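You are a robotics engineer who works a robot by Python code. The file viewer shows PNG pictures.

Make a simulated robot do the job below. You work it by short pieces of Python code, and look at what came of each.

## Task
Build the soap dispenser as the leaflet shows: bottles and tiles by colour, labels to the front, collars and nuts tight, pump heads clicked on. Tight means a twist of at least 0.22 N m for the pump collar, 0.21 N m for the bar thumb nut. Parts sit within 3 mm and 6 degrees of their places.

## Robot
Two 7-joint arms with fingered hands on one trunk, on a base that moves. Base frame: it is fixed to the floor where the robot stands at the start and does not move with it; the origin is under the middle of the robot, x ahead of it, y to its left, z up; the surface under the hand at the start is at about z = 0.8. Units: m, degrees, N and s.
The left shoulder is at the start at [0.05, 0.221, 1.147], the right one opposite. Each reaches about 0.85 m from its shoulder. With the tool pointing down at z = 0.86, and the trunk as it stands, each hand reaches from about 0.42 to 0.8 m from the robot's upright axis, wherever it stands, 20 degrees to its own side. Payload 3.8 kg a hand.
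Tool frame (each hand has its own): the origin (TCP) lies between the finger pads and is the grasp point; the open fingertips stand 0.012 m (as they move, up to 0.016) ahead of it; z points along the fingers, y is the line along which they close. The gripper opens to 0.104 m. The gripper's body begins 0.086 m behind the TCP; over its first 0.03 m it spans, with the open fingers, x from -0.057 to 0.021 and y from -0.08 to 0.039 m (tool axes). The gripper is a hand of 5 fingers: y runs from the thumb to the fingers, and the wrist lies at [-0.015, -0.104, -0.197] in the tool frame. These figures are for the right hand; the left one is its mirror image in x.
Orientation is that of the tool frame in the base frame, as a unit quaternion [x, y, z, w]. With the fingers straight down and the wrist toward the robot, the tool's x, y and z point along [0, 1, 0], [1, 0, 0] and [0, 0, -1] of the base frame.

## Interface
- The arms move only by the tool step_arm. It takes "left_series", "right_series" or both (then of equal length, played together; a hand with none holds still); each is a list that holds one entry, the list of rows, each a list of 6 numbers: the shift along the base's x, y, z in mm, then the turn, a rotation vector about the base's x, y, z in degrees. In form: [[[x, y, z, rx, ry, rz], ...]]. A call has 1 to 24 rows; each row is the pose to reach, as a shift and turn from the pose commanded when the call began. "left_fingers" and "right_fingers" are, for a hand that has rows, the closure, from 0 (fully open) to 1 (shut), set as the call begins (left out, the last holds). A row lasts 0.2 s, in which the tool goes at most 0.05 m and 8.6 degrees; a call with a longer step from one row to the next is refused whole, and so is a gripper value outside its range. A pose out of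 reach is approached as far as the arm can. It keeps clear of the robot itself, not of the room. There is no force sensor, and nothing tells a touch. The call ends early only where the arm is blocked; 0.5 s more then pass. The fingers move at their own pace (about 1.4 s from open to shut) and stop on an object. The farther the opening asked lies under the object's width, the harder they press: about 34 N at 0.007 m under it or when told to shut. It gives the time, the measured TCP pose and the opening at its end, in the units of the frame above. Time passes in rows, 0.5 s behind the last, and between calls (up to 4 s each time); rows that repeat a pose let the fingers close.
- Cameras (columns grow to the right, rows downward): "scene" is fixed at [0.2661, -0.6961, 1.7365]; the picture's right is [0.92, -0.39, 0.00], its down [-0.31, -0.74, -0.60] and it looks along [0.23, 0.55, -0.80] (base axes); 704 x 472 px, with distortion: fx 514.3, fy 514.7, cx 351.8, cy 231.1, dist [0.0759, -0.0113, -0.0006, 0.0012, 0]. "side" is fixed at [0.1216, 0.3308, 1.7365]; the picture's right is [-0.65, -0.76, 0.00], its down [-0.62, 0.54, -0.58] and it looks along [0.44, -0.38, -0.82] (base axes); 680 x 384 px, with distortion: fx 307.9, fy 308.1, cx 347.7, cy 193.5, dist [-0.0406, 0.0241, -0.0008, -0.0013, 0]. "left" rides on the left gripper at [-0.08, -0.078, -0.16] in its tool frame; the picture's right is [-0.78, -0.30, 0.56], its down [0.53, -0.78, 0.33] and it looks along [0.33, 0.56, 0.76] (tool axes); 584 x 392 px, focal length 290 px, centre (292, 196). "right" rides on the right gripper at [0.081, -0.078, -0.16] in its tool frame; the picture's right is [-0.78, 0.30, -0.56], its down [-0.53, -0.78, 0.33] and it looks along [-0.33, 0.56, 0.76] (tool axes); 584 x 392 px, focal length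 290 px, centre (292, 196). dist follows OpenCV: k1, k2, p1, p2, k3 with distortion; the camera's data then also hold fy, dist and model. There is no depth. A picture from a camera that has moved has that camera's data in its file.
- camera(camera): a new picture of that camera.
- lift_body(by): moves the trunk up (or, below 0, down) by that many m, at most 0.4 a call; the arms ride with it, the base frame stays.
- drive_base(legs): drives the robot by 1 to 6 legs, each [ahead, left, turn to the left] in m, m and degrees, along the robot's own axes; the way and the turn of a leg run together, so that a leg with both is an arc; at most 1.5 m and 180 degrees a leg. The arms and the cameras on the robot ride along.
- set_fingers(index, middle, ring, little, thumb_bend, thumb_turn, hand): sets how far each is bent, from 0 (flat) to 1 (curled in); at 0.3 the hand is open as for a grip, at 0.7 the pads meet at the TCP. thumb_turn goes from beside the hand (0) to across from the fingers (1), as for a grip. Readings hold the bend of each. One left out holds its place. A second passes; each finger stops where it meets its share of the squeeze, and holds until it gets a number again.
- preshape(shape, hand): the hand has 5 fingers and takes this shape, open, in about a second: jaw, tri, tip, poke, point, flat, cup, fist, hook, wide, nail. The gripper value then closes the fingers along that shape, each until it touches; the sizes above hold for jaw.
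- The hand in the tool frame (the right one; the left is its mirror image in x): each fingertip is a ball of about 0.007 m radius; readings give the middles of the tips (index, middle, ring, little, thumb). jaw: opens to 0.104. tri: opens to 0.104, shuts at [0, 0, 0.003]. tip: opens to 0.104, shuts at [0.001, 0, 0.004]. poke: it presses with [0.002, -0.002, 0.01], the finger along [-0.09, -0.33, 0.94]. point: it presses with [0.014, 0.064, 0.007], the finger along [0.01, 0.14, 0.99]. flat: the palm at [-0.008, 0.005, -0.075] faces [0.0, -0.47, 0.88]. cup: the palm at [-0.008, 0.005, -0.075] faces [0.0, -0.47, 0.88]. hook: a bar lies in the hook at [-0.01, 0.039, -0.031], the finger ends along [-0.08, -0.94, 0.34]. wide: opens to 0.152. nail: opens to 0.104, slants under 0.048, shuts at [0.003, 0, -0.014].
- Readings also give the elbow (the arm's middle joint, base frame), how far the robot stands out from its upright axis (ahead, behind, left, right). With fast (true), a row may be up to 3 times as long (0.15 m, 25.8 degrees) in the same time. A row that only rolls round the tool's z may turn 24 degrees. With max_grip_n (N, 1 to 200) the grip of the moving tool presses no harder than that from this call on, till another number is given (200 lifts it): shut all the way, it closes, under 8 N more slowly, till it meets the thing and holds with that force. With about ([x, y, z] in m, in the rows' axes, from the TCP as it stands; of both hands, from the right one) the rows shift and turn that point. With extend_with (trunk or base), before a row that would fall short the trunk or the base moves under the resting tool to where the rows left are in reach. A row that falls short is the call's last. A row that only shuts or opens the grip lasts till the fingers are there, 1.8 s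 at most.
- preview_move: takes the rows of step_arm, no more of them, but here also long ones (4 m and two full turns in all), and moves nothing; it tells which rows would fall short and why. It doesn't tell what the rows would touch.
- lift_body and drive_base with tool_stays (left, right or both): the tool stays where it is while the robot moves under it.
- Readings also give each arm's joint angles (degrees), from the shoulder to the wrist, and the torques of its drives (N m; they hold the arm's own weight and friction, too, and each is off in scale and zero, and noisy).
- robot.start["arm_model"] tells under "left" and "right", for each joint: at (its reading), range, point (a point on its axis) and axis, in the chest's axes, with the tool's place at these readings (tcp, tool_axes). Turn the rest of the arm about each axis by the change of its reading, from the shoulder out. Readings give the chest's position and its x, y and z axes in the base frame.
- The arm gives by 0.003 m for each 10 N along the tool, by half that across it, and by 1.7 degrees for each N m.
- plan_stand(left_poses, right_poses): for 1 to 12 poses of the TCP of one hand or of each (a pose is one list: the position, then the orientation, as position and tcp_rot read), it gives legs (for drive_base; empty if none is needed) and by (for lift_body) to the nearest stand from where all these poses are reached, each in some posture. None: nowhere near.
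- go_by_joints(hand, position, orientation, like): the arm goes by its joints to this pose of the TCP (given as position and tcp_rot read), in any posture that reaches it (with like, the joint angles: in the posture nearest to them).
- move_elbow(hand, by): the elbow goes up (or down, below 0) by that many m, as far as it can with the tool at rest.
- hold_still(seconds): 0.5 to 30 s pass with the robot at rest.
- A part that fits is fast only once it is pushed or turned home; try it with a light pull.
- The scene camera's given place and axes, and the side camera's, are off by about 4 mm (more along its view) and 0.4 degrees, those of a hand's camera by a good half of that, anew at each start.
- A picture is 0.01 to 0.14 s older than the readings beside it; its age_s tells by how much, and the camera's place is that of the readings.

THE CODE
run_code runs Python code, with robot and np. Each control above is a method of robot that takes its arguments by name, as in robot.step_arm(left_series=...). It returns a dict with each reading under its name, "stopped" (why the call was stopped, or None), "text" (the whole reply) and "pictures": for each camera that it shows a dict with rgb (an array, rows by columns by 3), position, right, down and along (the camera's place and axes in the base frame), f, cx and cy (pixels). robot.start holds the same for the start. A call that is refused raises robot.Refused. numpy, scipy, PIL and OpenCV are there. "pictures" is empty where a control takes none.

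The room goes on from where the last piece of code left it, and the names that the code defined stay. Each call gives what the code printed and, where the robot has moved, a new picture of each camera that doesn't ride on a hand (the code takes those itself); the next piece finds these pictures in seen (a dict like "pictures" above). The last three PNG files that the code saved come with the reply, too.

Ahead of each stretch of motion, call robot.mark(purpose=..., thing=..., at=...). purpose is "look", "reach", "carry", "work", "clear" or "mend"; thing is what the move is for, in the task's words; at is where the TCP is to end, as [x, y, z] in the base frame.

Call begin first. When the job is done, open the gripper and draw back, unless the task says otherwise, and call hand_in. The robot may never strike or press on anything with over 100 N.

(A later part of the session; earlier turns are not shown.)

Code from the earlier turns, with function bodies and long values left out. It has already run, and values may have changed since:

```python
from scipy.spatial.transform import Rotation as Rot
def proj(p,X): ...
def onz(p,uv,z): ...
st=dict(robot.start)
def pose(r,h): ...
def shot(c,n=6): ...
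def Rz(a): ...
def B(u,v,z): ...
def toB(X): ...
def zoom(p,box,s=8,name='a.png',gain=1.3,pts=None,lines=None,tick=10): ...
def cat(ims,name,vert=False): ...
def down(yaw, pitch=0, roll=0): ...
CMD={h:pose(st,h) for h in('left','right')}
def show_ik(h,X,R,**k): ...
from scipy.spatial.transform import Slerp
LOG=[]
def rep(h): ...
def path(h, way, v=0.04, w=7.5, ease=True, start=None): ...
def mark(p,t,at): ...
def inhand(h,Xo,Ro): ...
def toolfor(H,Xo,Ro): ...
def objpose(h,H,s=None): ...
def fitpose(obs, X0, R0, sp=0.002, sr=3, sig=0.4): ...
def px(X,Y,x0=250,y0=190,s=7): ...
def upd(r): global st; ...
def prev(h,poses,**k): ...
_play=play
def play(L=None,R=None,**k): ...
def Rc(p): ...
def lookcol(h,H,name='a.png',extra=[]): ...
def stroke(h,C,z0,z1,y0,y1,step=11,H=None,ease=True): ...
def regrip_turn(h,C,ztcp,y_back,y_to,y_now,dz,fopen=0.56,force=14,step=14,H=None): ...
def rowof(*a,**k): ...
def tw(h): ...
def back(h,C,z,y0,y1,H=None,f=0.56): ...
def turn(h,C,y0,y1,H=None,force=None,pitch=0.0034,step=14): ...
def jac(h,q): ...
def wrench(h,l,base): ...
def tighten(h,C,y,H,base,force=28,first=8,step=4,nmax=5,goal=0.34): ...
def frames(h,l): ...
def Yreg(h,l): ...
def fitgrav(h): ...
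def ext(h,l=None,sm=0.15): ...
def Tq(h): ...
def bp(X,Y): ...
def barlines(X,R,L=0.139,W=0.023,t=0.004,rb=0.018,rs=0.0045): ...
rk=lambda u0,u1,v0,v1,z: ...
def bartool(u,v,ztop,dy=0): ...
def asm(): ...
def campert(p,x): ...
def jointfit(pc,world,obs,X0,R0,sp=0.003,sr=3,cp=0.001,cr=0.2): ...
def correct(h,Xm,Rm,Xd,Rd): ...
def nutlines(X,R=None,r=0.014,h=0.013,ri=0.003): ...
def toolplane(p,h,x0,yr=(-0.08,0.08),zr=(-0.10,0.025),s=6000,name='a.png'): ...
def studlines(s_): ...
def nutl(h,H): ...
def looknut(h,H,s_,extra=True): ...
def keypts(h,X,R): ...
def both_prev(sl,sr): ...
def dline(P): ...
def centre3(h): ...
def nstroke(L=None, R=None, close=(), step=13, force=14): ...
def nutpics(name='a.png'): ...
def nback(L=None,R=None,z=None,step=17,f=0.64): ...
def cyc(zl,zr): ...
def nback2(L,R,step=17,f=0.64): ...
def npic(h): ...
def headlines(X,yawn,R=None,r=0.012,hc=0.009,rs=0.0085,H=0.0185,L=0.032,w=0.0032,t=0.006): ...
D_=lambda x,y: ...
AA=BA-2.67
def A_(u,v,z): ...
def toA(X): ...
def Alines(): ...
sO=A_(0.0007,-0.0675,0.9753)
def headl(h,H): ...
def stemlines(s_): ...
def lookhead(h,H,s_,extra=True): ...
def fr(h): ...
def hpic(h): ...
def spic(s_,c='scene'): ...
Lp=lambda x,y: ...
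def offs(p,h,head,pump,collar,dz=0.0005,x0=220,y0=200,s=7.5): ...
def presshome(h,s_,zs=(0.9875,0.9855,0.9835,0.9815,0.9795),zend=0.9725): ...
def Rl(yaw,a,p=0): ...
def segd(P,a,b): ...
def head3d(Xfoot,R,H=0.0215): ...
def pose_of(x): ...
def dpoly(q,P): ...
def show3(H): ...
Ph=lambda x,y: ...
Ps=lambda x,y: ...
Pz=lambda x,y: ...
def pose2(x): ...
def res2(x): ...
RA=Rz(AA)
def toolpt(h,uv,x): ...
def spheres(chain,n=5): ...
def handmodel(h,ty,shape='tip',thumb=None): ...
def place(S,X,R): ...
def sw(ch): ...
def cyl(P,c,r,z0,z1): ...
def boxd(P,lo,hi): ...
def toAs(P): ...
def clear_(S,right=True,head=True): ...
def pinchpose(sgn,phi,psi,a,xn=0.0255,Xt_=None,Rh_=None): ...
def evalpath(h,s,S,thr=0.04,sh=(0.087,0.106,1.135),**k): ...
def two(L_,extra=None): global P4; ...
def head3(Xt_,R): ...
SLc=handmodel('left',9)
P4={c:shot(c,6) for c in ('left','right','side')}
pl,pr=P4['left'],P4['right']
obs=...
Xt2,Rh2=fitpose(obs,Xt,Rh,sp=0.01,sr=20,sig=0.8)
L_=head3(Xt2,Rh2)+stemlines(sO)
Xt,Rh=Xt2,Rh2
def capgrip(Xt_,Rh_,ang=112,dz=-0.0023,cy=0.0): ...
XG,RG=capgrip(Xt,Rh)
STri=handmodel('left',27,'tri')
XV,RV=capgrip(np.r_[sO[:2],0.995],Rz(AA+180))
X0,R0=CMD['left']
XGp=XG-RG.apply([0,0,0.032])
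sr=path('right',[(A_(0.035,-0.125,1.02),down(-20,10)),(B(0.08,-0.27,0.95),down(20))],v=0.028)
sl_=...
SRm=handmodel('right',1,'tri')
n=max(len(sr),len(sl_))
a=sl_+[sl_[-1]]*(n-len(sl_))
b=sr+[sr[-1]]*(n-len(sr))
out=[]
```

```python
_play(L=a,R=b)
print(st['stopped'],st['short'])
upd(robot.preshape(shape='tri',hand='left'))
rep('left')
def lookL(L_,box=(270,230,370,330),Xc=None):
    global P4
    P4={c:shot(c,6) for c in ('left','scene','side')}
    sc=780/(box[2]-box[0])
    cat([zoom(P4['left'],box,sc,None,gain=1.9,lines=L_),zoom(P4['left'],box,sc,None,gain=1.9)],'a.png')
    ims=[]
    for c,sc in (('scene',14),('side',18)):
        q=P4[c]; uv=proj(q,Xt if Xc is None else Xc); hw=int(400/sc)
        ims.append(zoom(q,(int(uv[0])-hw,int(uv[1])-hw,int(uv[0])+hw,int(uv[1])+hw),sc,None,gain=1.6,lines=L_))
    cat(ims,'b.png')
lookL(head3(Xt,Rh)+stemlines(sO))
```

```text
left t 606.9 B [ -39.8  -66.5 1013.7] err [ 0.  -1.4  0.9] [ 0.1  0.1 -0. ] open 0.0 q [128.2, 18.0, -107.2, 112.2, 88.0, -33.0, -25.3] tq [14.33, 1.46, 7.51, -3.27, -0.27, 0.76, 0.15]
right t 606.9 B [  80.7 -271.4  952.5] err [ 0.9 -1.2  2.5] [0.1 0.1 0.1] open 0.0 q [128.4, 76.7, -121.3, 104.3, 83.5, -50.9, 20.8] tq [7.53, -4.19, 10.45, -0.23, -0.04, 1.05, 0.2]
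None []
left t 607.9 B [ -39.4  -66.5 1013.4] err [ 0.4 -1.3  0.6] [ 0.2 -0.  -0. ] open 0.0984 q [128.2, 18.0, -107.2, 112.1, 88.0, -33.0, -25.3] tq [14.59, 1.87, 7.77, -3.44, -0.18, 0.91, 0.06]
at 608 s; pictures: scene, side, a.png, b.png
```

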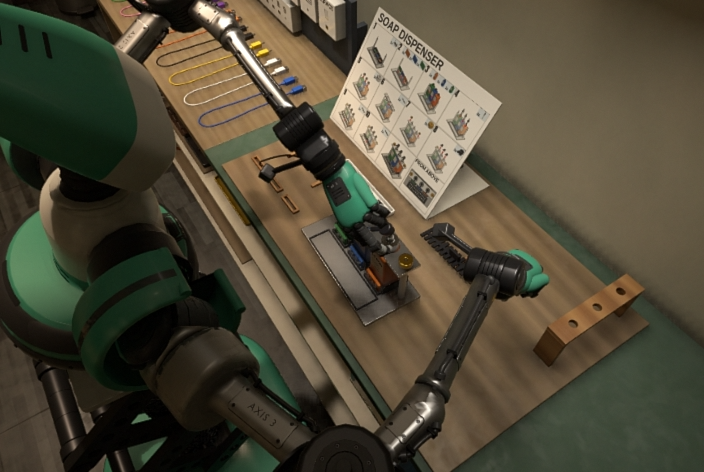

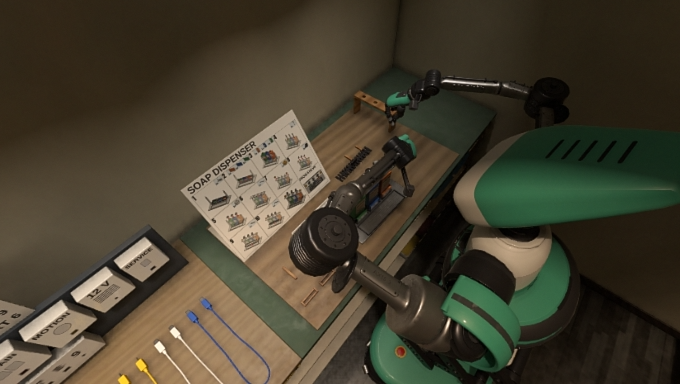

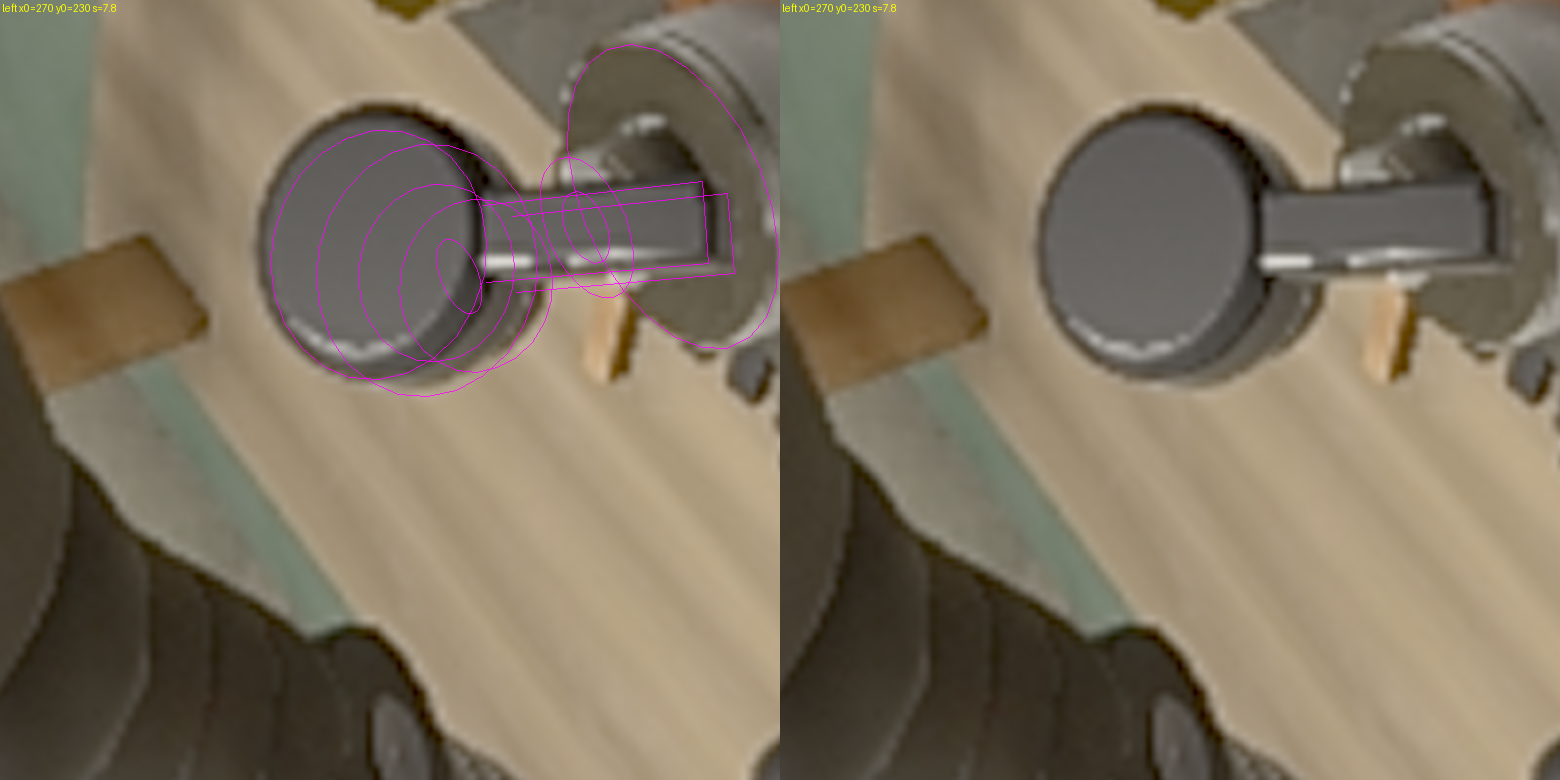

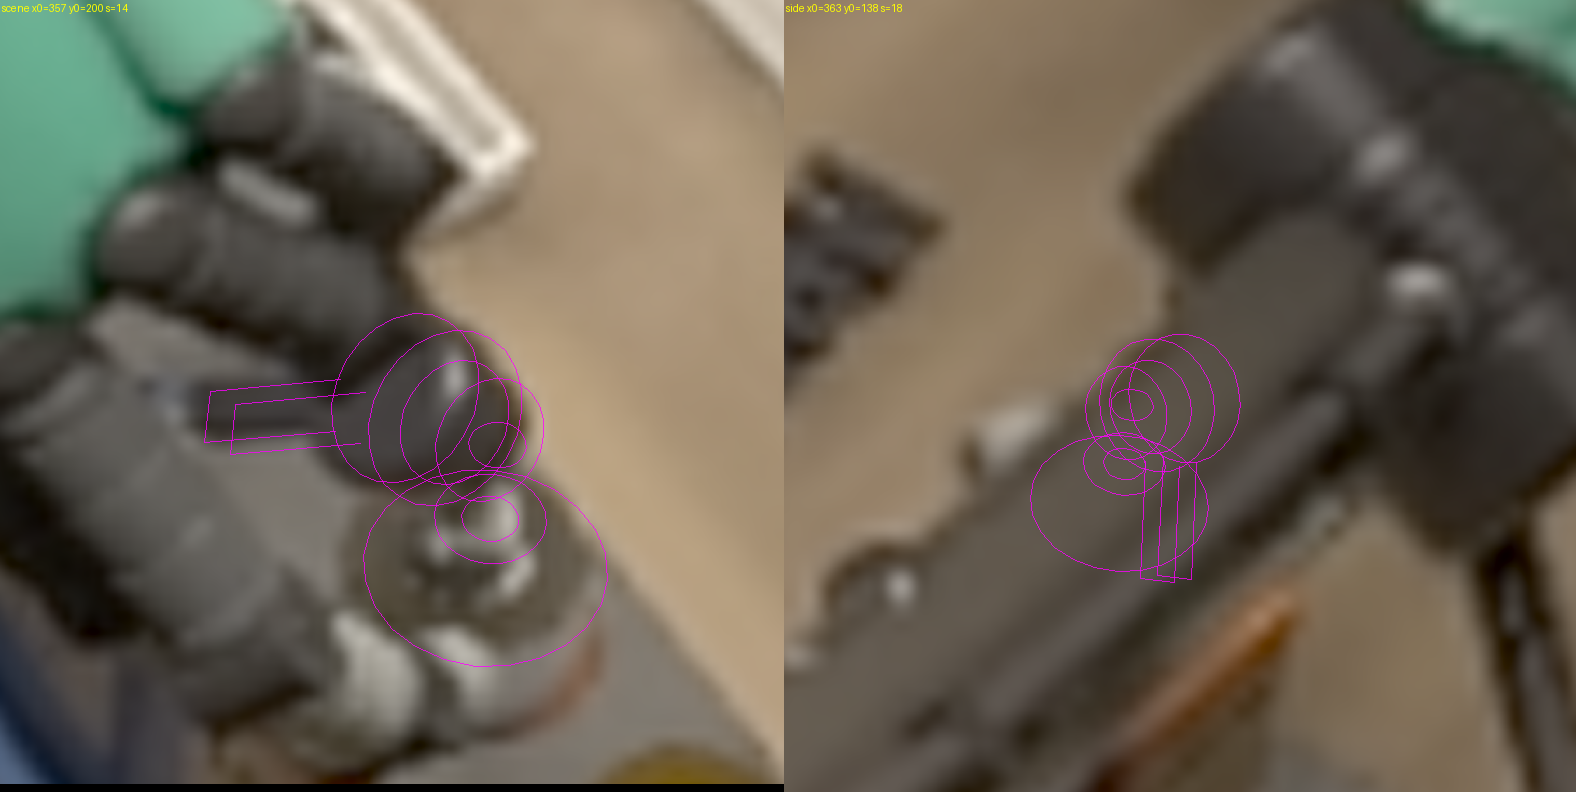

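```python
p3=P4['left']
obs=[(pl,[0.032,0,-0.0037],px(568,405,255,215,8.8)),(pl,[0,0,0],px(385,592,255,215,8.8)),(pl,[0,0,-0.0203],px(556,505,255,215,8.8)),
     (p3,[0.032,0,-0.0037],px(712,222,270,230,7.8)),(p3,[0,0,0],px(369,238,270,230,7.8)),(p3,[0,0,-0.0203],px(470,275,270,230,7.8))]
Xt2,Rh2=fitpose(obs,Xt,Rh,sp=0.0015,sr=3,sig=0.6)
print('top',toA(Xt2),'foot',toA(Xt2+Rh2.apply([0,0,-0.0203])),'axes A',(RA.inv()*Rh2).as_matrix().T.round(2),'tilt',np.degrees(np.arccos(Rh2.apply([0,0,1])[2])))
Xt,Rh=Xt2,Rh2
XG,RG=capgrip(Xt,Rh,cy=0.0003)
X0,R0=CMD['left']
s=[(X0+(XG-RG.apply([0,0,0.022])-X0)*t,Slerp([0,1],Rot.concatenate([R0,RG]))(t)) for t in (0.3,0.6,1.0)]+[(XG-RG.apply([0,0,d]),RG) for d in (0.016,0.010,0.005,0.0015,0)]
play(L=s,lf=0.62); print(ext('left')[0],centre3('left'))
XL,RL_=pose(st,'left'); print('cap top in tool',RL_.inv().apply(Xt-XL))
lookL(head3(Xt,Rh)+stemlines(sO),box=(255,205,365,315))
```

```text
fit [-0.6  1.  -0.3] [-1.9 -0.1 -0.9] res px [-0.2 -0.3 -0.6 -0.1 -0.6 -0.9 -0.   0.3  0.2  0.7  0.   0.9]
top [-0.0124 -0.0651  0.9899] foot [ 0.0009 -0.0665  0.9746] axes A [[-0.52  0.68 -0.52]
 [-0.55 -0.73 -0.41]
 [-0.66  0.07  0.75]] tilt 41.24021015462174
left t 609.9 B [-20.5 -71.  986.5] err [-1.  -1.2 -1.7] [0.1 0.1 0.1] open 0.04 q [126.5, 14.7, -110.2, 108.5, 84.6, -31.6, -24.7] tq [14.41, 1.7, 7.69, -3.61, -0.26, 0.84, 0.15]
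[ 1.07 -1.17 -0.13  0.03 -0.01  0.15] (array([0.0019, 0.0003]), np.float64(0.027661698272838892))
cap top in tool [ 0.0015 -0.0014 -0.0029]
at 610 s; pictures: scene, side, a.png, b.png
```

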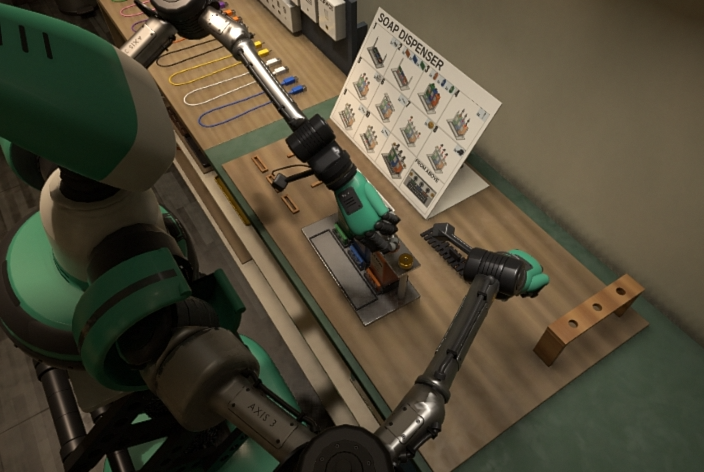

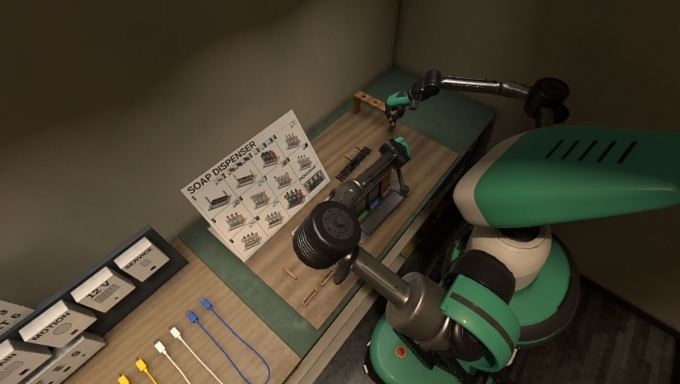

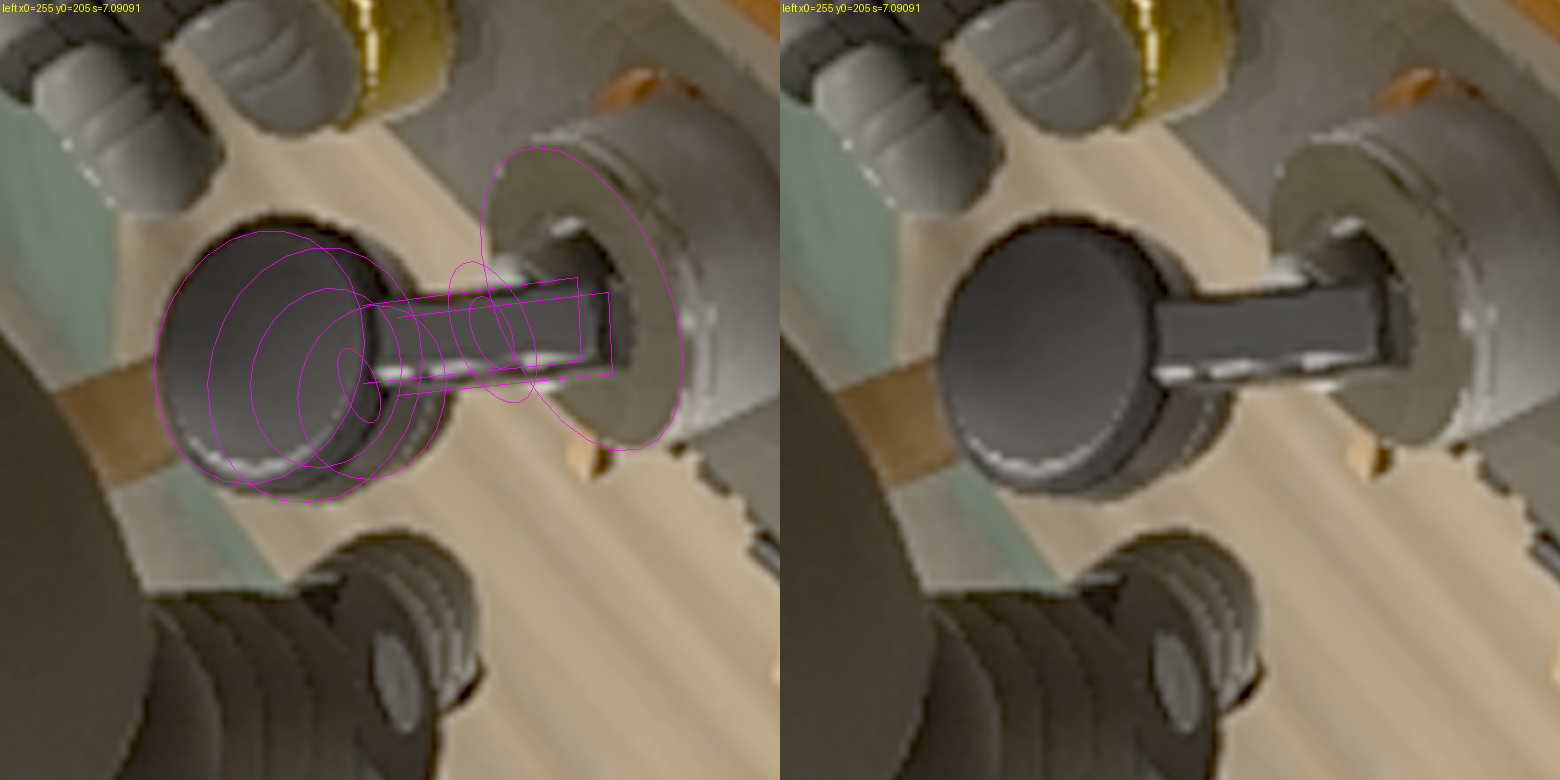

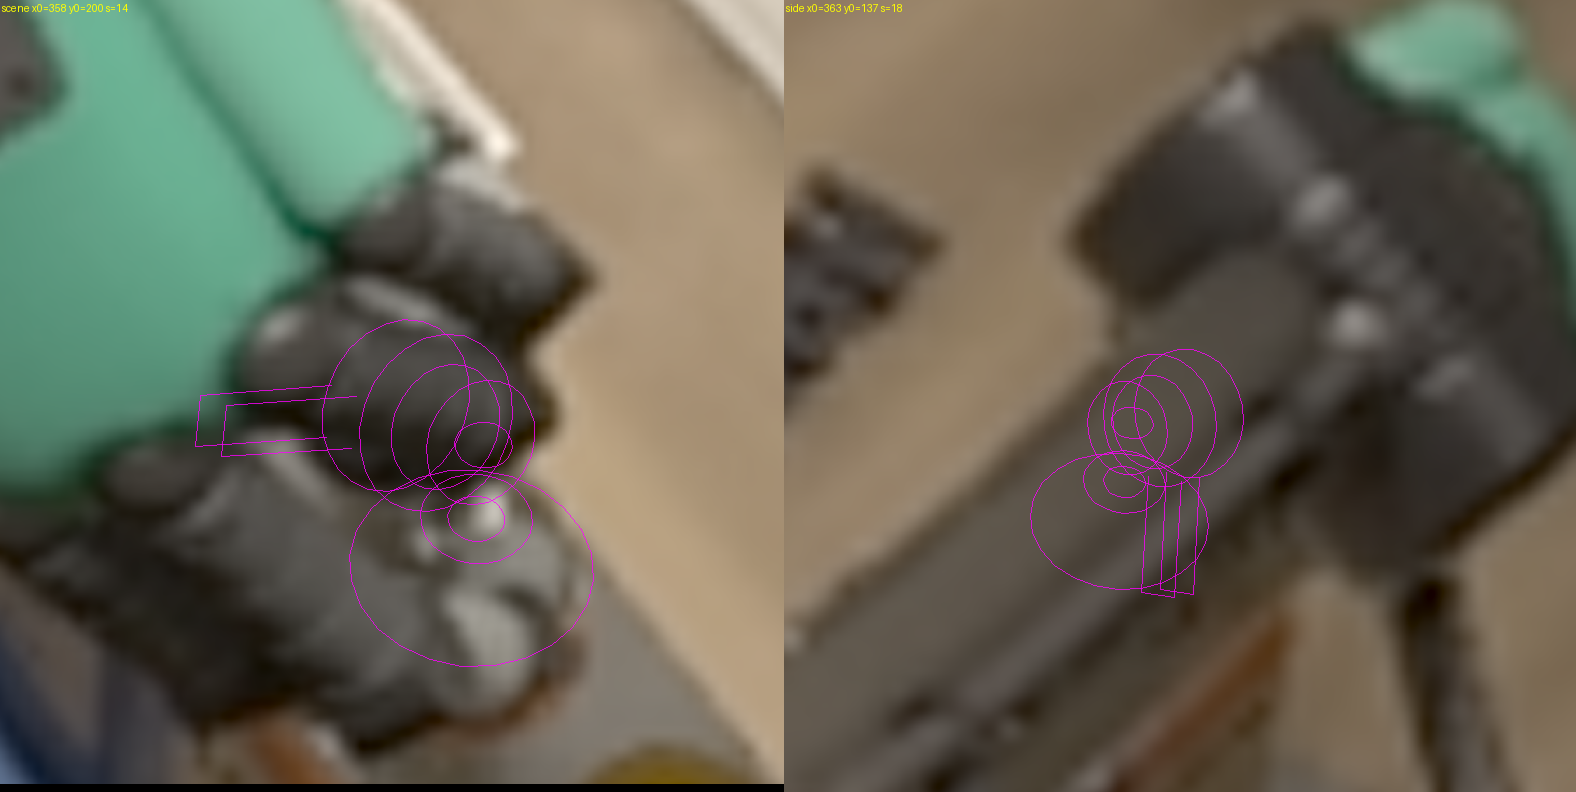

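```python
X0,R0=CMD['left']; X1=X0-R0.apply([0,0,0.001])
play(L=[(X1,R0)]*4,lf=1.0,max_grip_n=16); print(ext('left')[0],centre3('left'),np.round(np.array(st['left_fingertips'])*1000,1)[[0,1,4]])
XL,RL_=pose(st,'left'); print('cap top in tool',RL_.inv().apply(Xt-XL))
lookL(head3(Xt,Rh)+stemlines(sO),box=(255,205,365,315))
```

```text
left t 611.2 B [-20.1 -69.9 989.1] err [-0.1 -0.   0.2] [0.1 0.1 0.1] open 0.0175 q [126.6, 14.8, -110.1, 108.6, 84.7, -31.6, -24.7] tq [14.75, 1.92, 7.66, -3.29, -0.11, 0.74, 0.1]
[-0.35  0.46  0.77 -0.    0.04 -0.01] (array([ 0.0001, -0.0009]), np.float64(0.017771975182775422)) [[ -9.4  14.1   4.1]
 [  8.7  14.6   3.9]
 [ -0.5 -18.7   2.3]]
cap top in tool [-0.      0.0003 -0.0011]
at 611 s; pictures: scene, side, a.png, b.png
```

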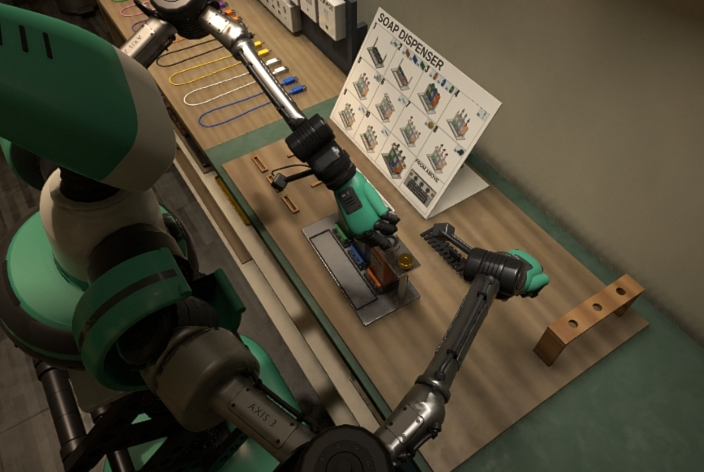

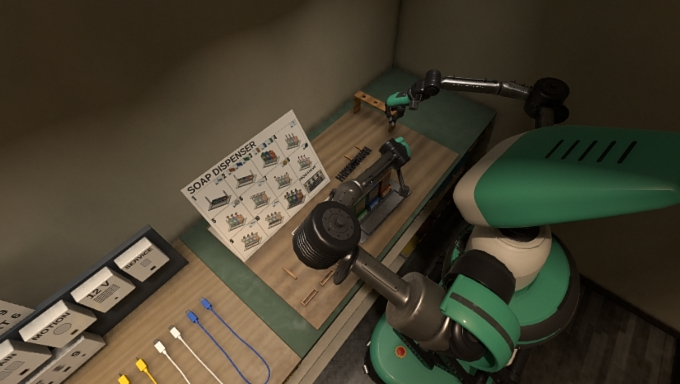

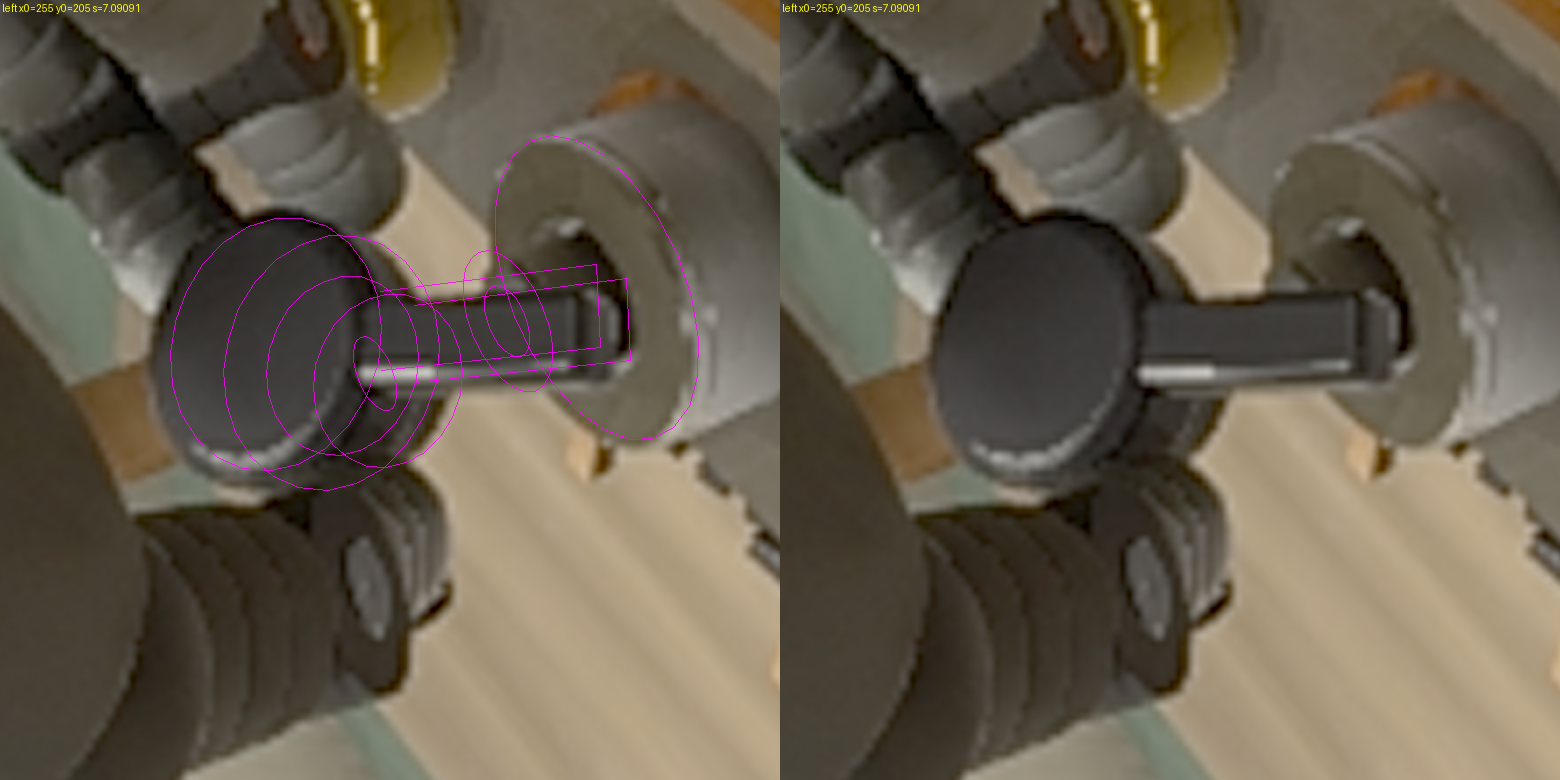

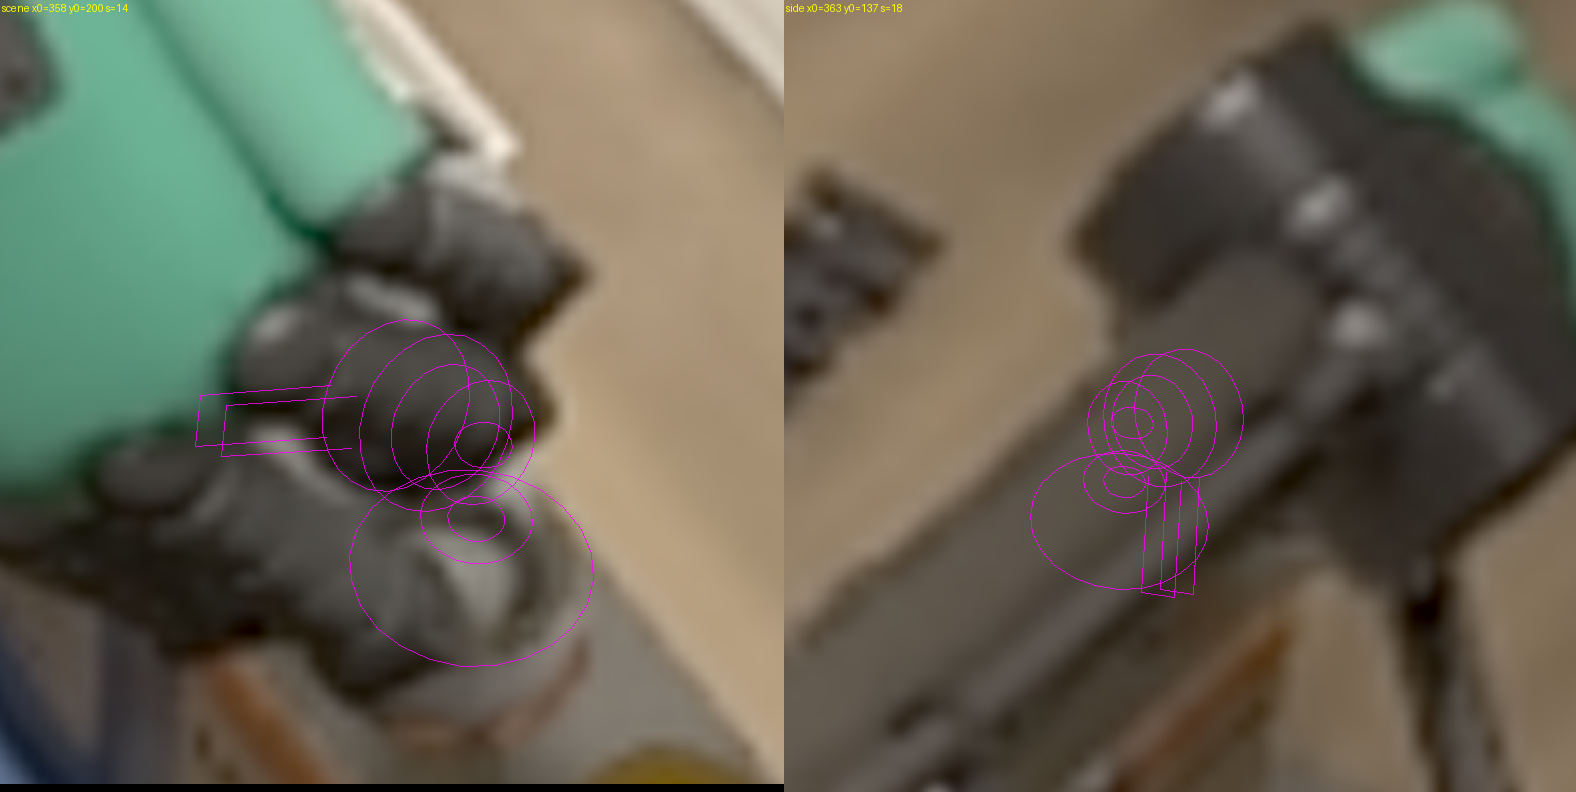

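```python
p3=P4['left']; s3=780/110
obs=[(p3,[0.032,0,-0.0037],px(597,336,255,205,s3)),(p3,[0,0,0],px(258,348,255,205,s3)),(p3,[0,0,-0.0203],px(373,385,255,205,s3))]
Xt2,Rh2=fitpose(obs,Xt,Rh,sp=0.001,sr=3,sig=0.5)
HO=inhand('left',Xt2,Rh2); print(HO[0],HO[1].as_matrix().T.round(2))
F0=Xt2+Rh2.apply([0,0,-0.0203]); print('foot',toA(F0))
Rup=Rz(AA+180); slh=Slerp([0,1],Rot.concatenate([Rh2,Rup])); F1=np.r_[sO[:2],0.9743]
eL=CMD['left'][0]-pose(st,'left')[0]
def swing(t):
    R=slh(t); F=F0+(F1-F0)*t; return toolfor(HO,F+R.apply([0,0,0.0203]),R)
print(np.degrees((Rup*Rh2.inv()).magnitude()), swing(1)[1].apply([0,0,1]), swing(1)[0])
s=[swing(t) for t in (0.04,0.12,0.21,0.3,0.39,0.47,0.5)]
play(L=s); print(ext('left')[0],centre3('left'),np.round(np.array(st['left_fingertips'])*1000,1)[[0,1,4]])
lookL(head3(*objpose('left',HO))+stemlines(sO),box=(255,205,365,315))
```

```text
fit [-1.2 -0.5  0.5] [-0.  -0.2 -2.5] res px [ 0.1 -0.1  0.  -0.   0.   0. ]
[ 0.0013  0.0003 -0.0016] [[-0.91 -0.42 -0.  ]
 [-0.42  0.91 -0.  ]
 [ 0.    0.   -1.  ]]
foot [ 0.0015 -0.0669  0.9758]
61.741564993218596 [ 0.0012  0.0007 -1.    ] [ 0.555  -0.1888  0.993 ]
left t 613.1 B [-14.7 -73.3 992.3] err [ 0.8 -0.3  0.3] [ 0.1  0.1 -0. ] open 0.0159 q [123.9, 12.8, -107.3, 100.2, 96.0, -37.7, -7.7] tq [15.0, 2.33, 7.47, -3.49, -0.06, 0.96, 0.01]
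[ 0.95  0.16 -0.44 -0.14  0.12 -0.19] (array([ 0.0001, -0.0005]), np.float64(0.017355120308317762)) [[ -9.4  14.1   4.1]
 [  8.7  14.6   3.9]
 [ -0.4 -17.8   3.6]]
at 613 s; pictures: scene, side, a.png, b.png
```

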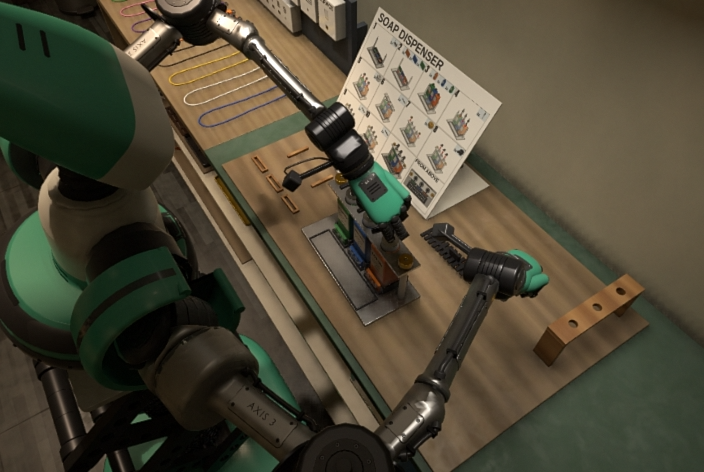

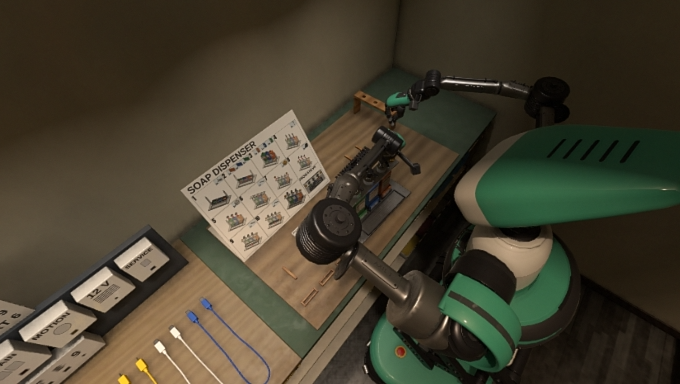

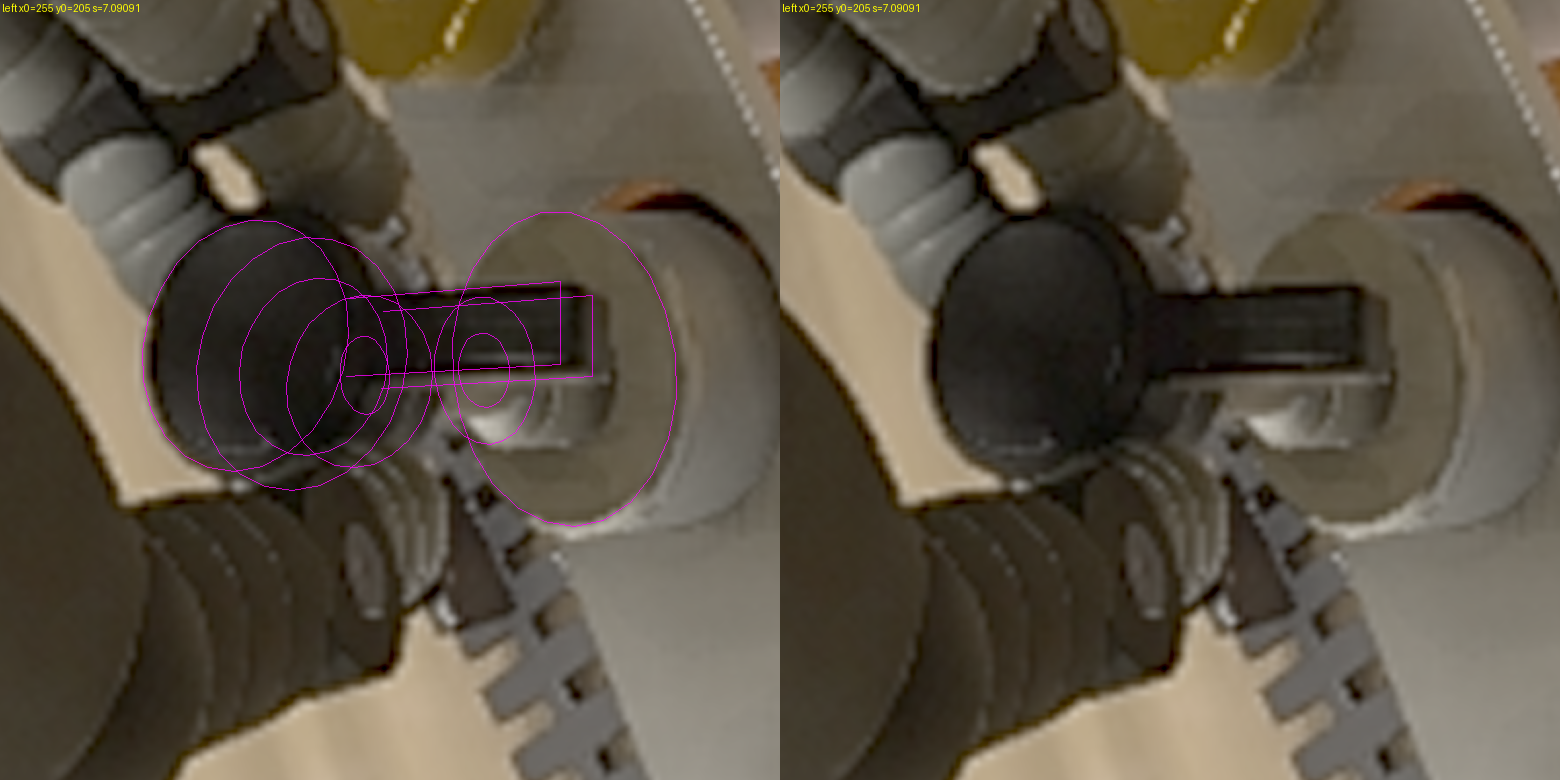

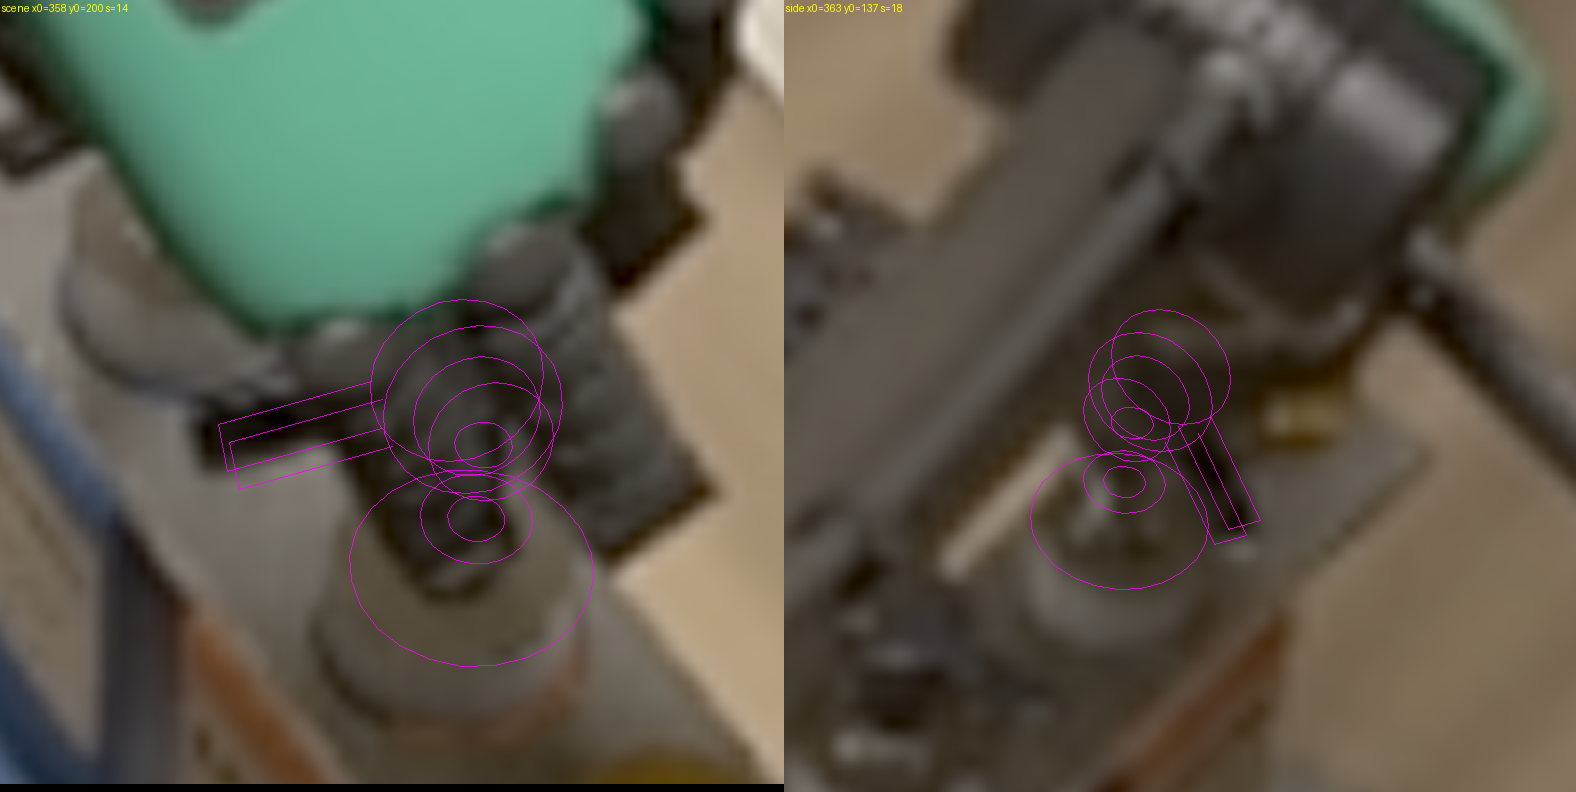

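```python
s=[swing(t) for t in (0.55,0.64,0.73,0.82,0.9,0.97,1.0)]
play(L=s); print(ext('left')[0],centre3('left'),np.round(np.array(st['left_fingertips'])*1000,1)[[0,1,4]])
Xo,Ro=objpose('left',HO); print('top',toA(Xo))
lookL(head3(Xo,Ro)+stemlines(sO),box=(255,205,365,315))
```

```text
left t 614.9 B [ -8.9 -72.1 992.8] err [ 0.1  1.3 -0.2] [-0.   0.1 -0.1] open 0.0159 q [123.1, 12.1, -106.5, 92.7, 107.8, -42.0, 9.3] tq [16.8, 1.74, 7.46, -3.22, -0.07, 0.9, 0.07]
[ 0.43 -0.02 -0.22 -0.02 -0.01  0.02] (array([ 0.0001, -0.0005]), np.float64(0.017355120308317762)) [[ -9.4  14.1   4.1]
 [  8.7  14.6   3.9]
 [ -0.4 -17.8   3.6]]
top [ 0.001  -0.0663  0.9944]
at 615 s; pictures: scene, side, a.png, b.png
```

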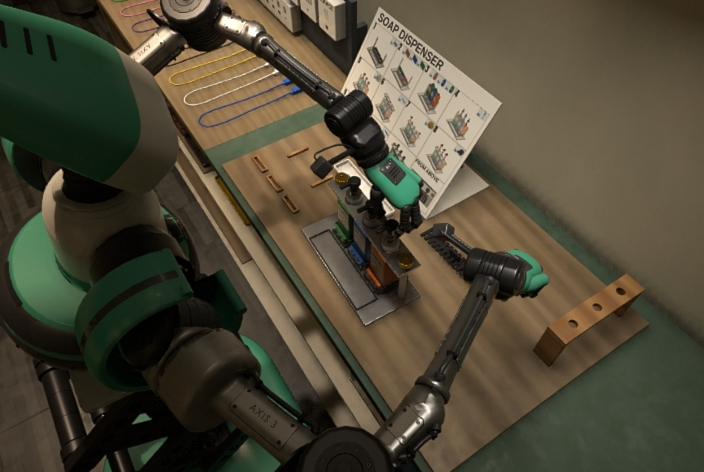

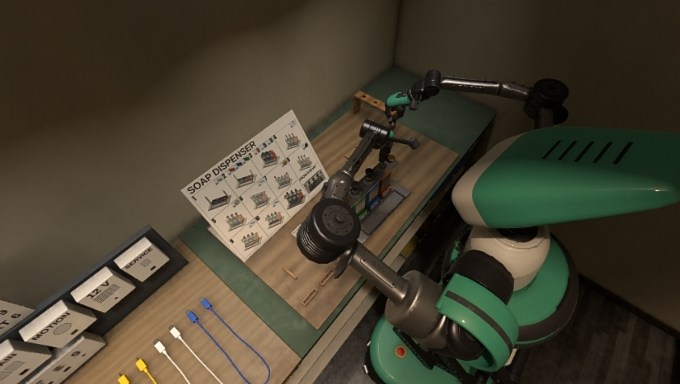

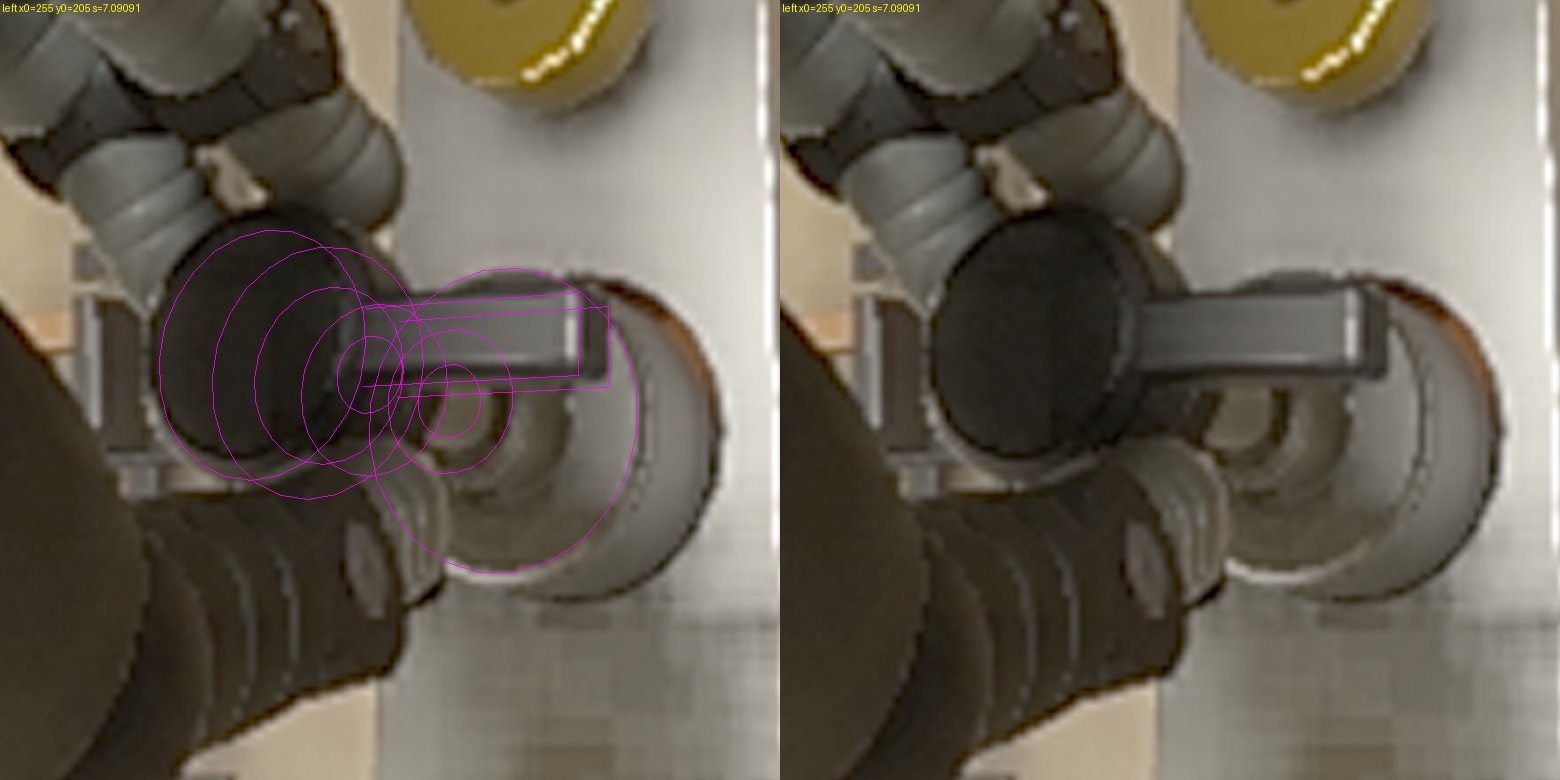

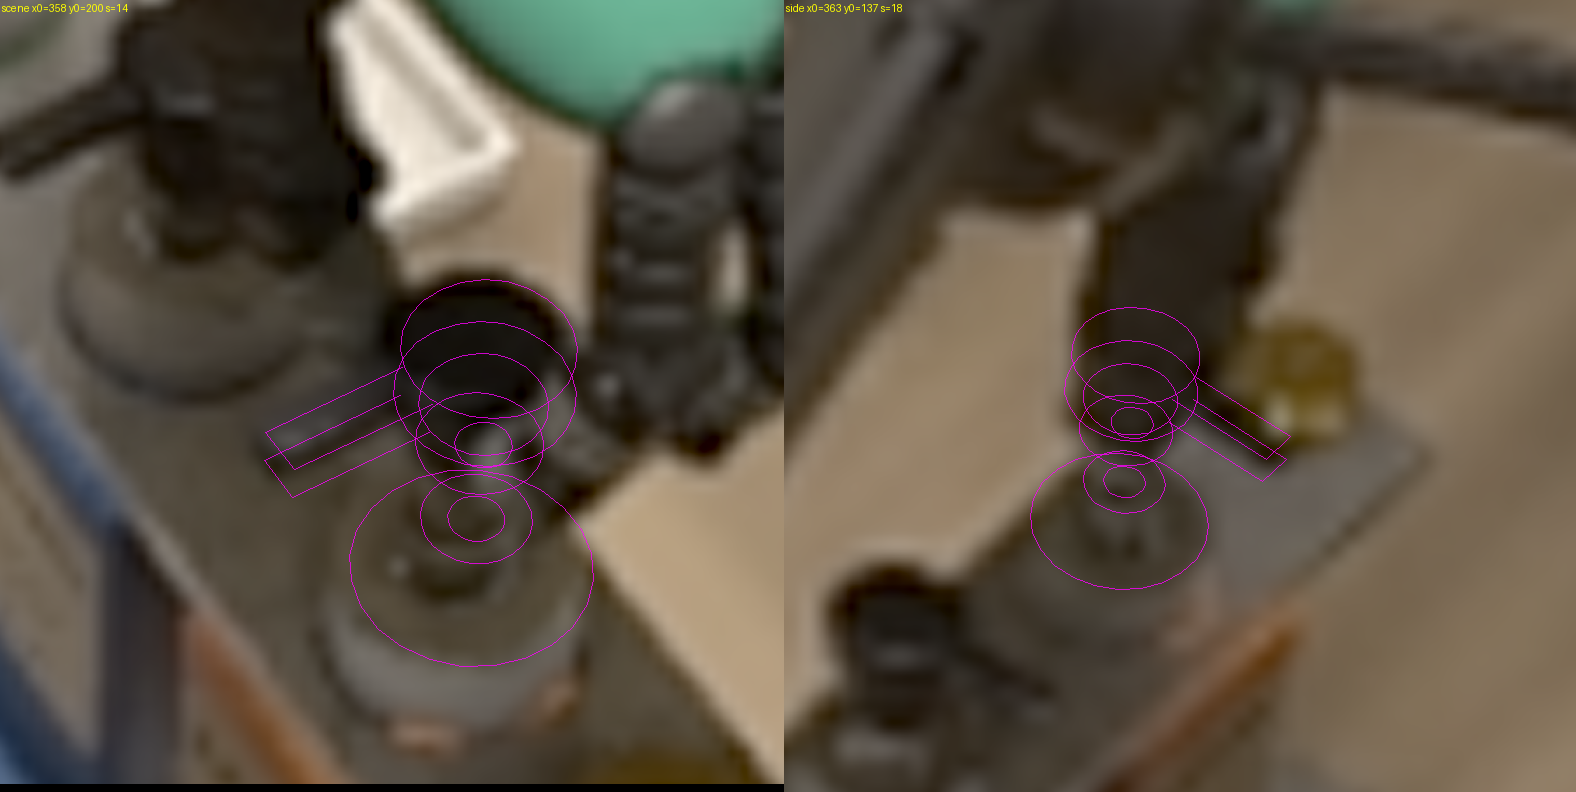

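```python
p3=P4['left']
cat([zoom(p3,(265,225,365,300),15,None,gain=2.6)],'a.png')
o_=offs(p3,'left',(258,342),(452,410),(505,424),dz=0.0016,x0=255,y0=205,s=s3)
zt=0.9944
a_=onz(p3,px(258,342,255,205,s3),zt); b_=onz(p3,px(577,331,255,205,s3),zt-0.0007); c_=onz(p3,px(362,335,255,205,s3),zt-0.0007)
print('nozzle',np.degrees(np.arctan2(*(b_-a_)[1::-1]))%360,np.degrees(np.arctan2(*(b_-c_)[1::-1]))%360,np.linalg.norm(b_-a_))
e1=onz(p3,px(402,40,255,205,s3),0.932); e2=onz(p3,px(379,760,255,205,s3),0.932); print('bar edge',np.degrees(np.arctan2(*(e2-e1)[1::-1])))
```

```text
head [ 0.5566 -0.188   0.9945] pump [ 0.5557 -0.1874  0.959 ] collar [ 0.5553 -0.1876  0.948 ] offset [ 1.1 -0.5] cam [ 0.445  -0.1677  1.1511]
nozzle 186.137604760336 185.0568495078121 0.03206711957870618
bar edge 97.4612078066199
at 615 s; pictures: a.png
```

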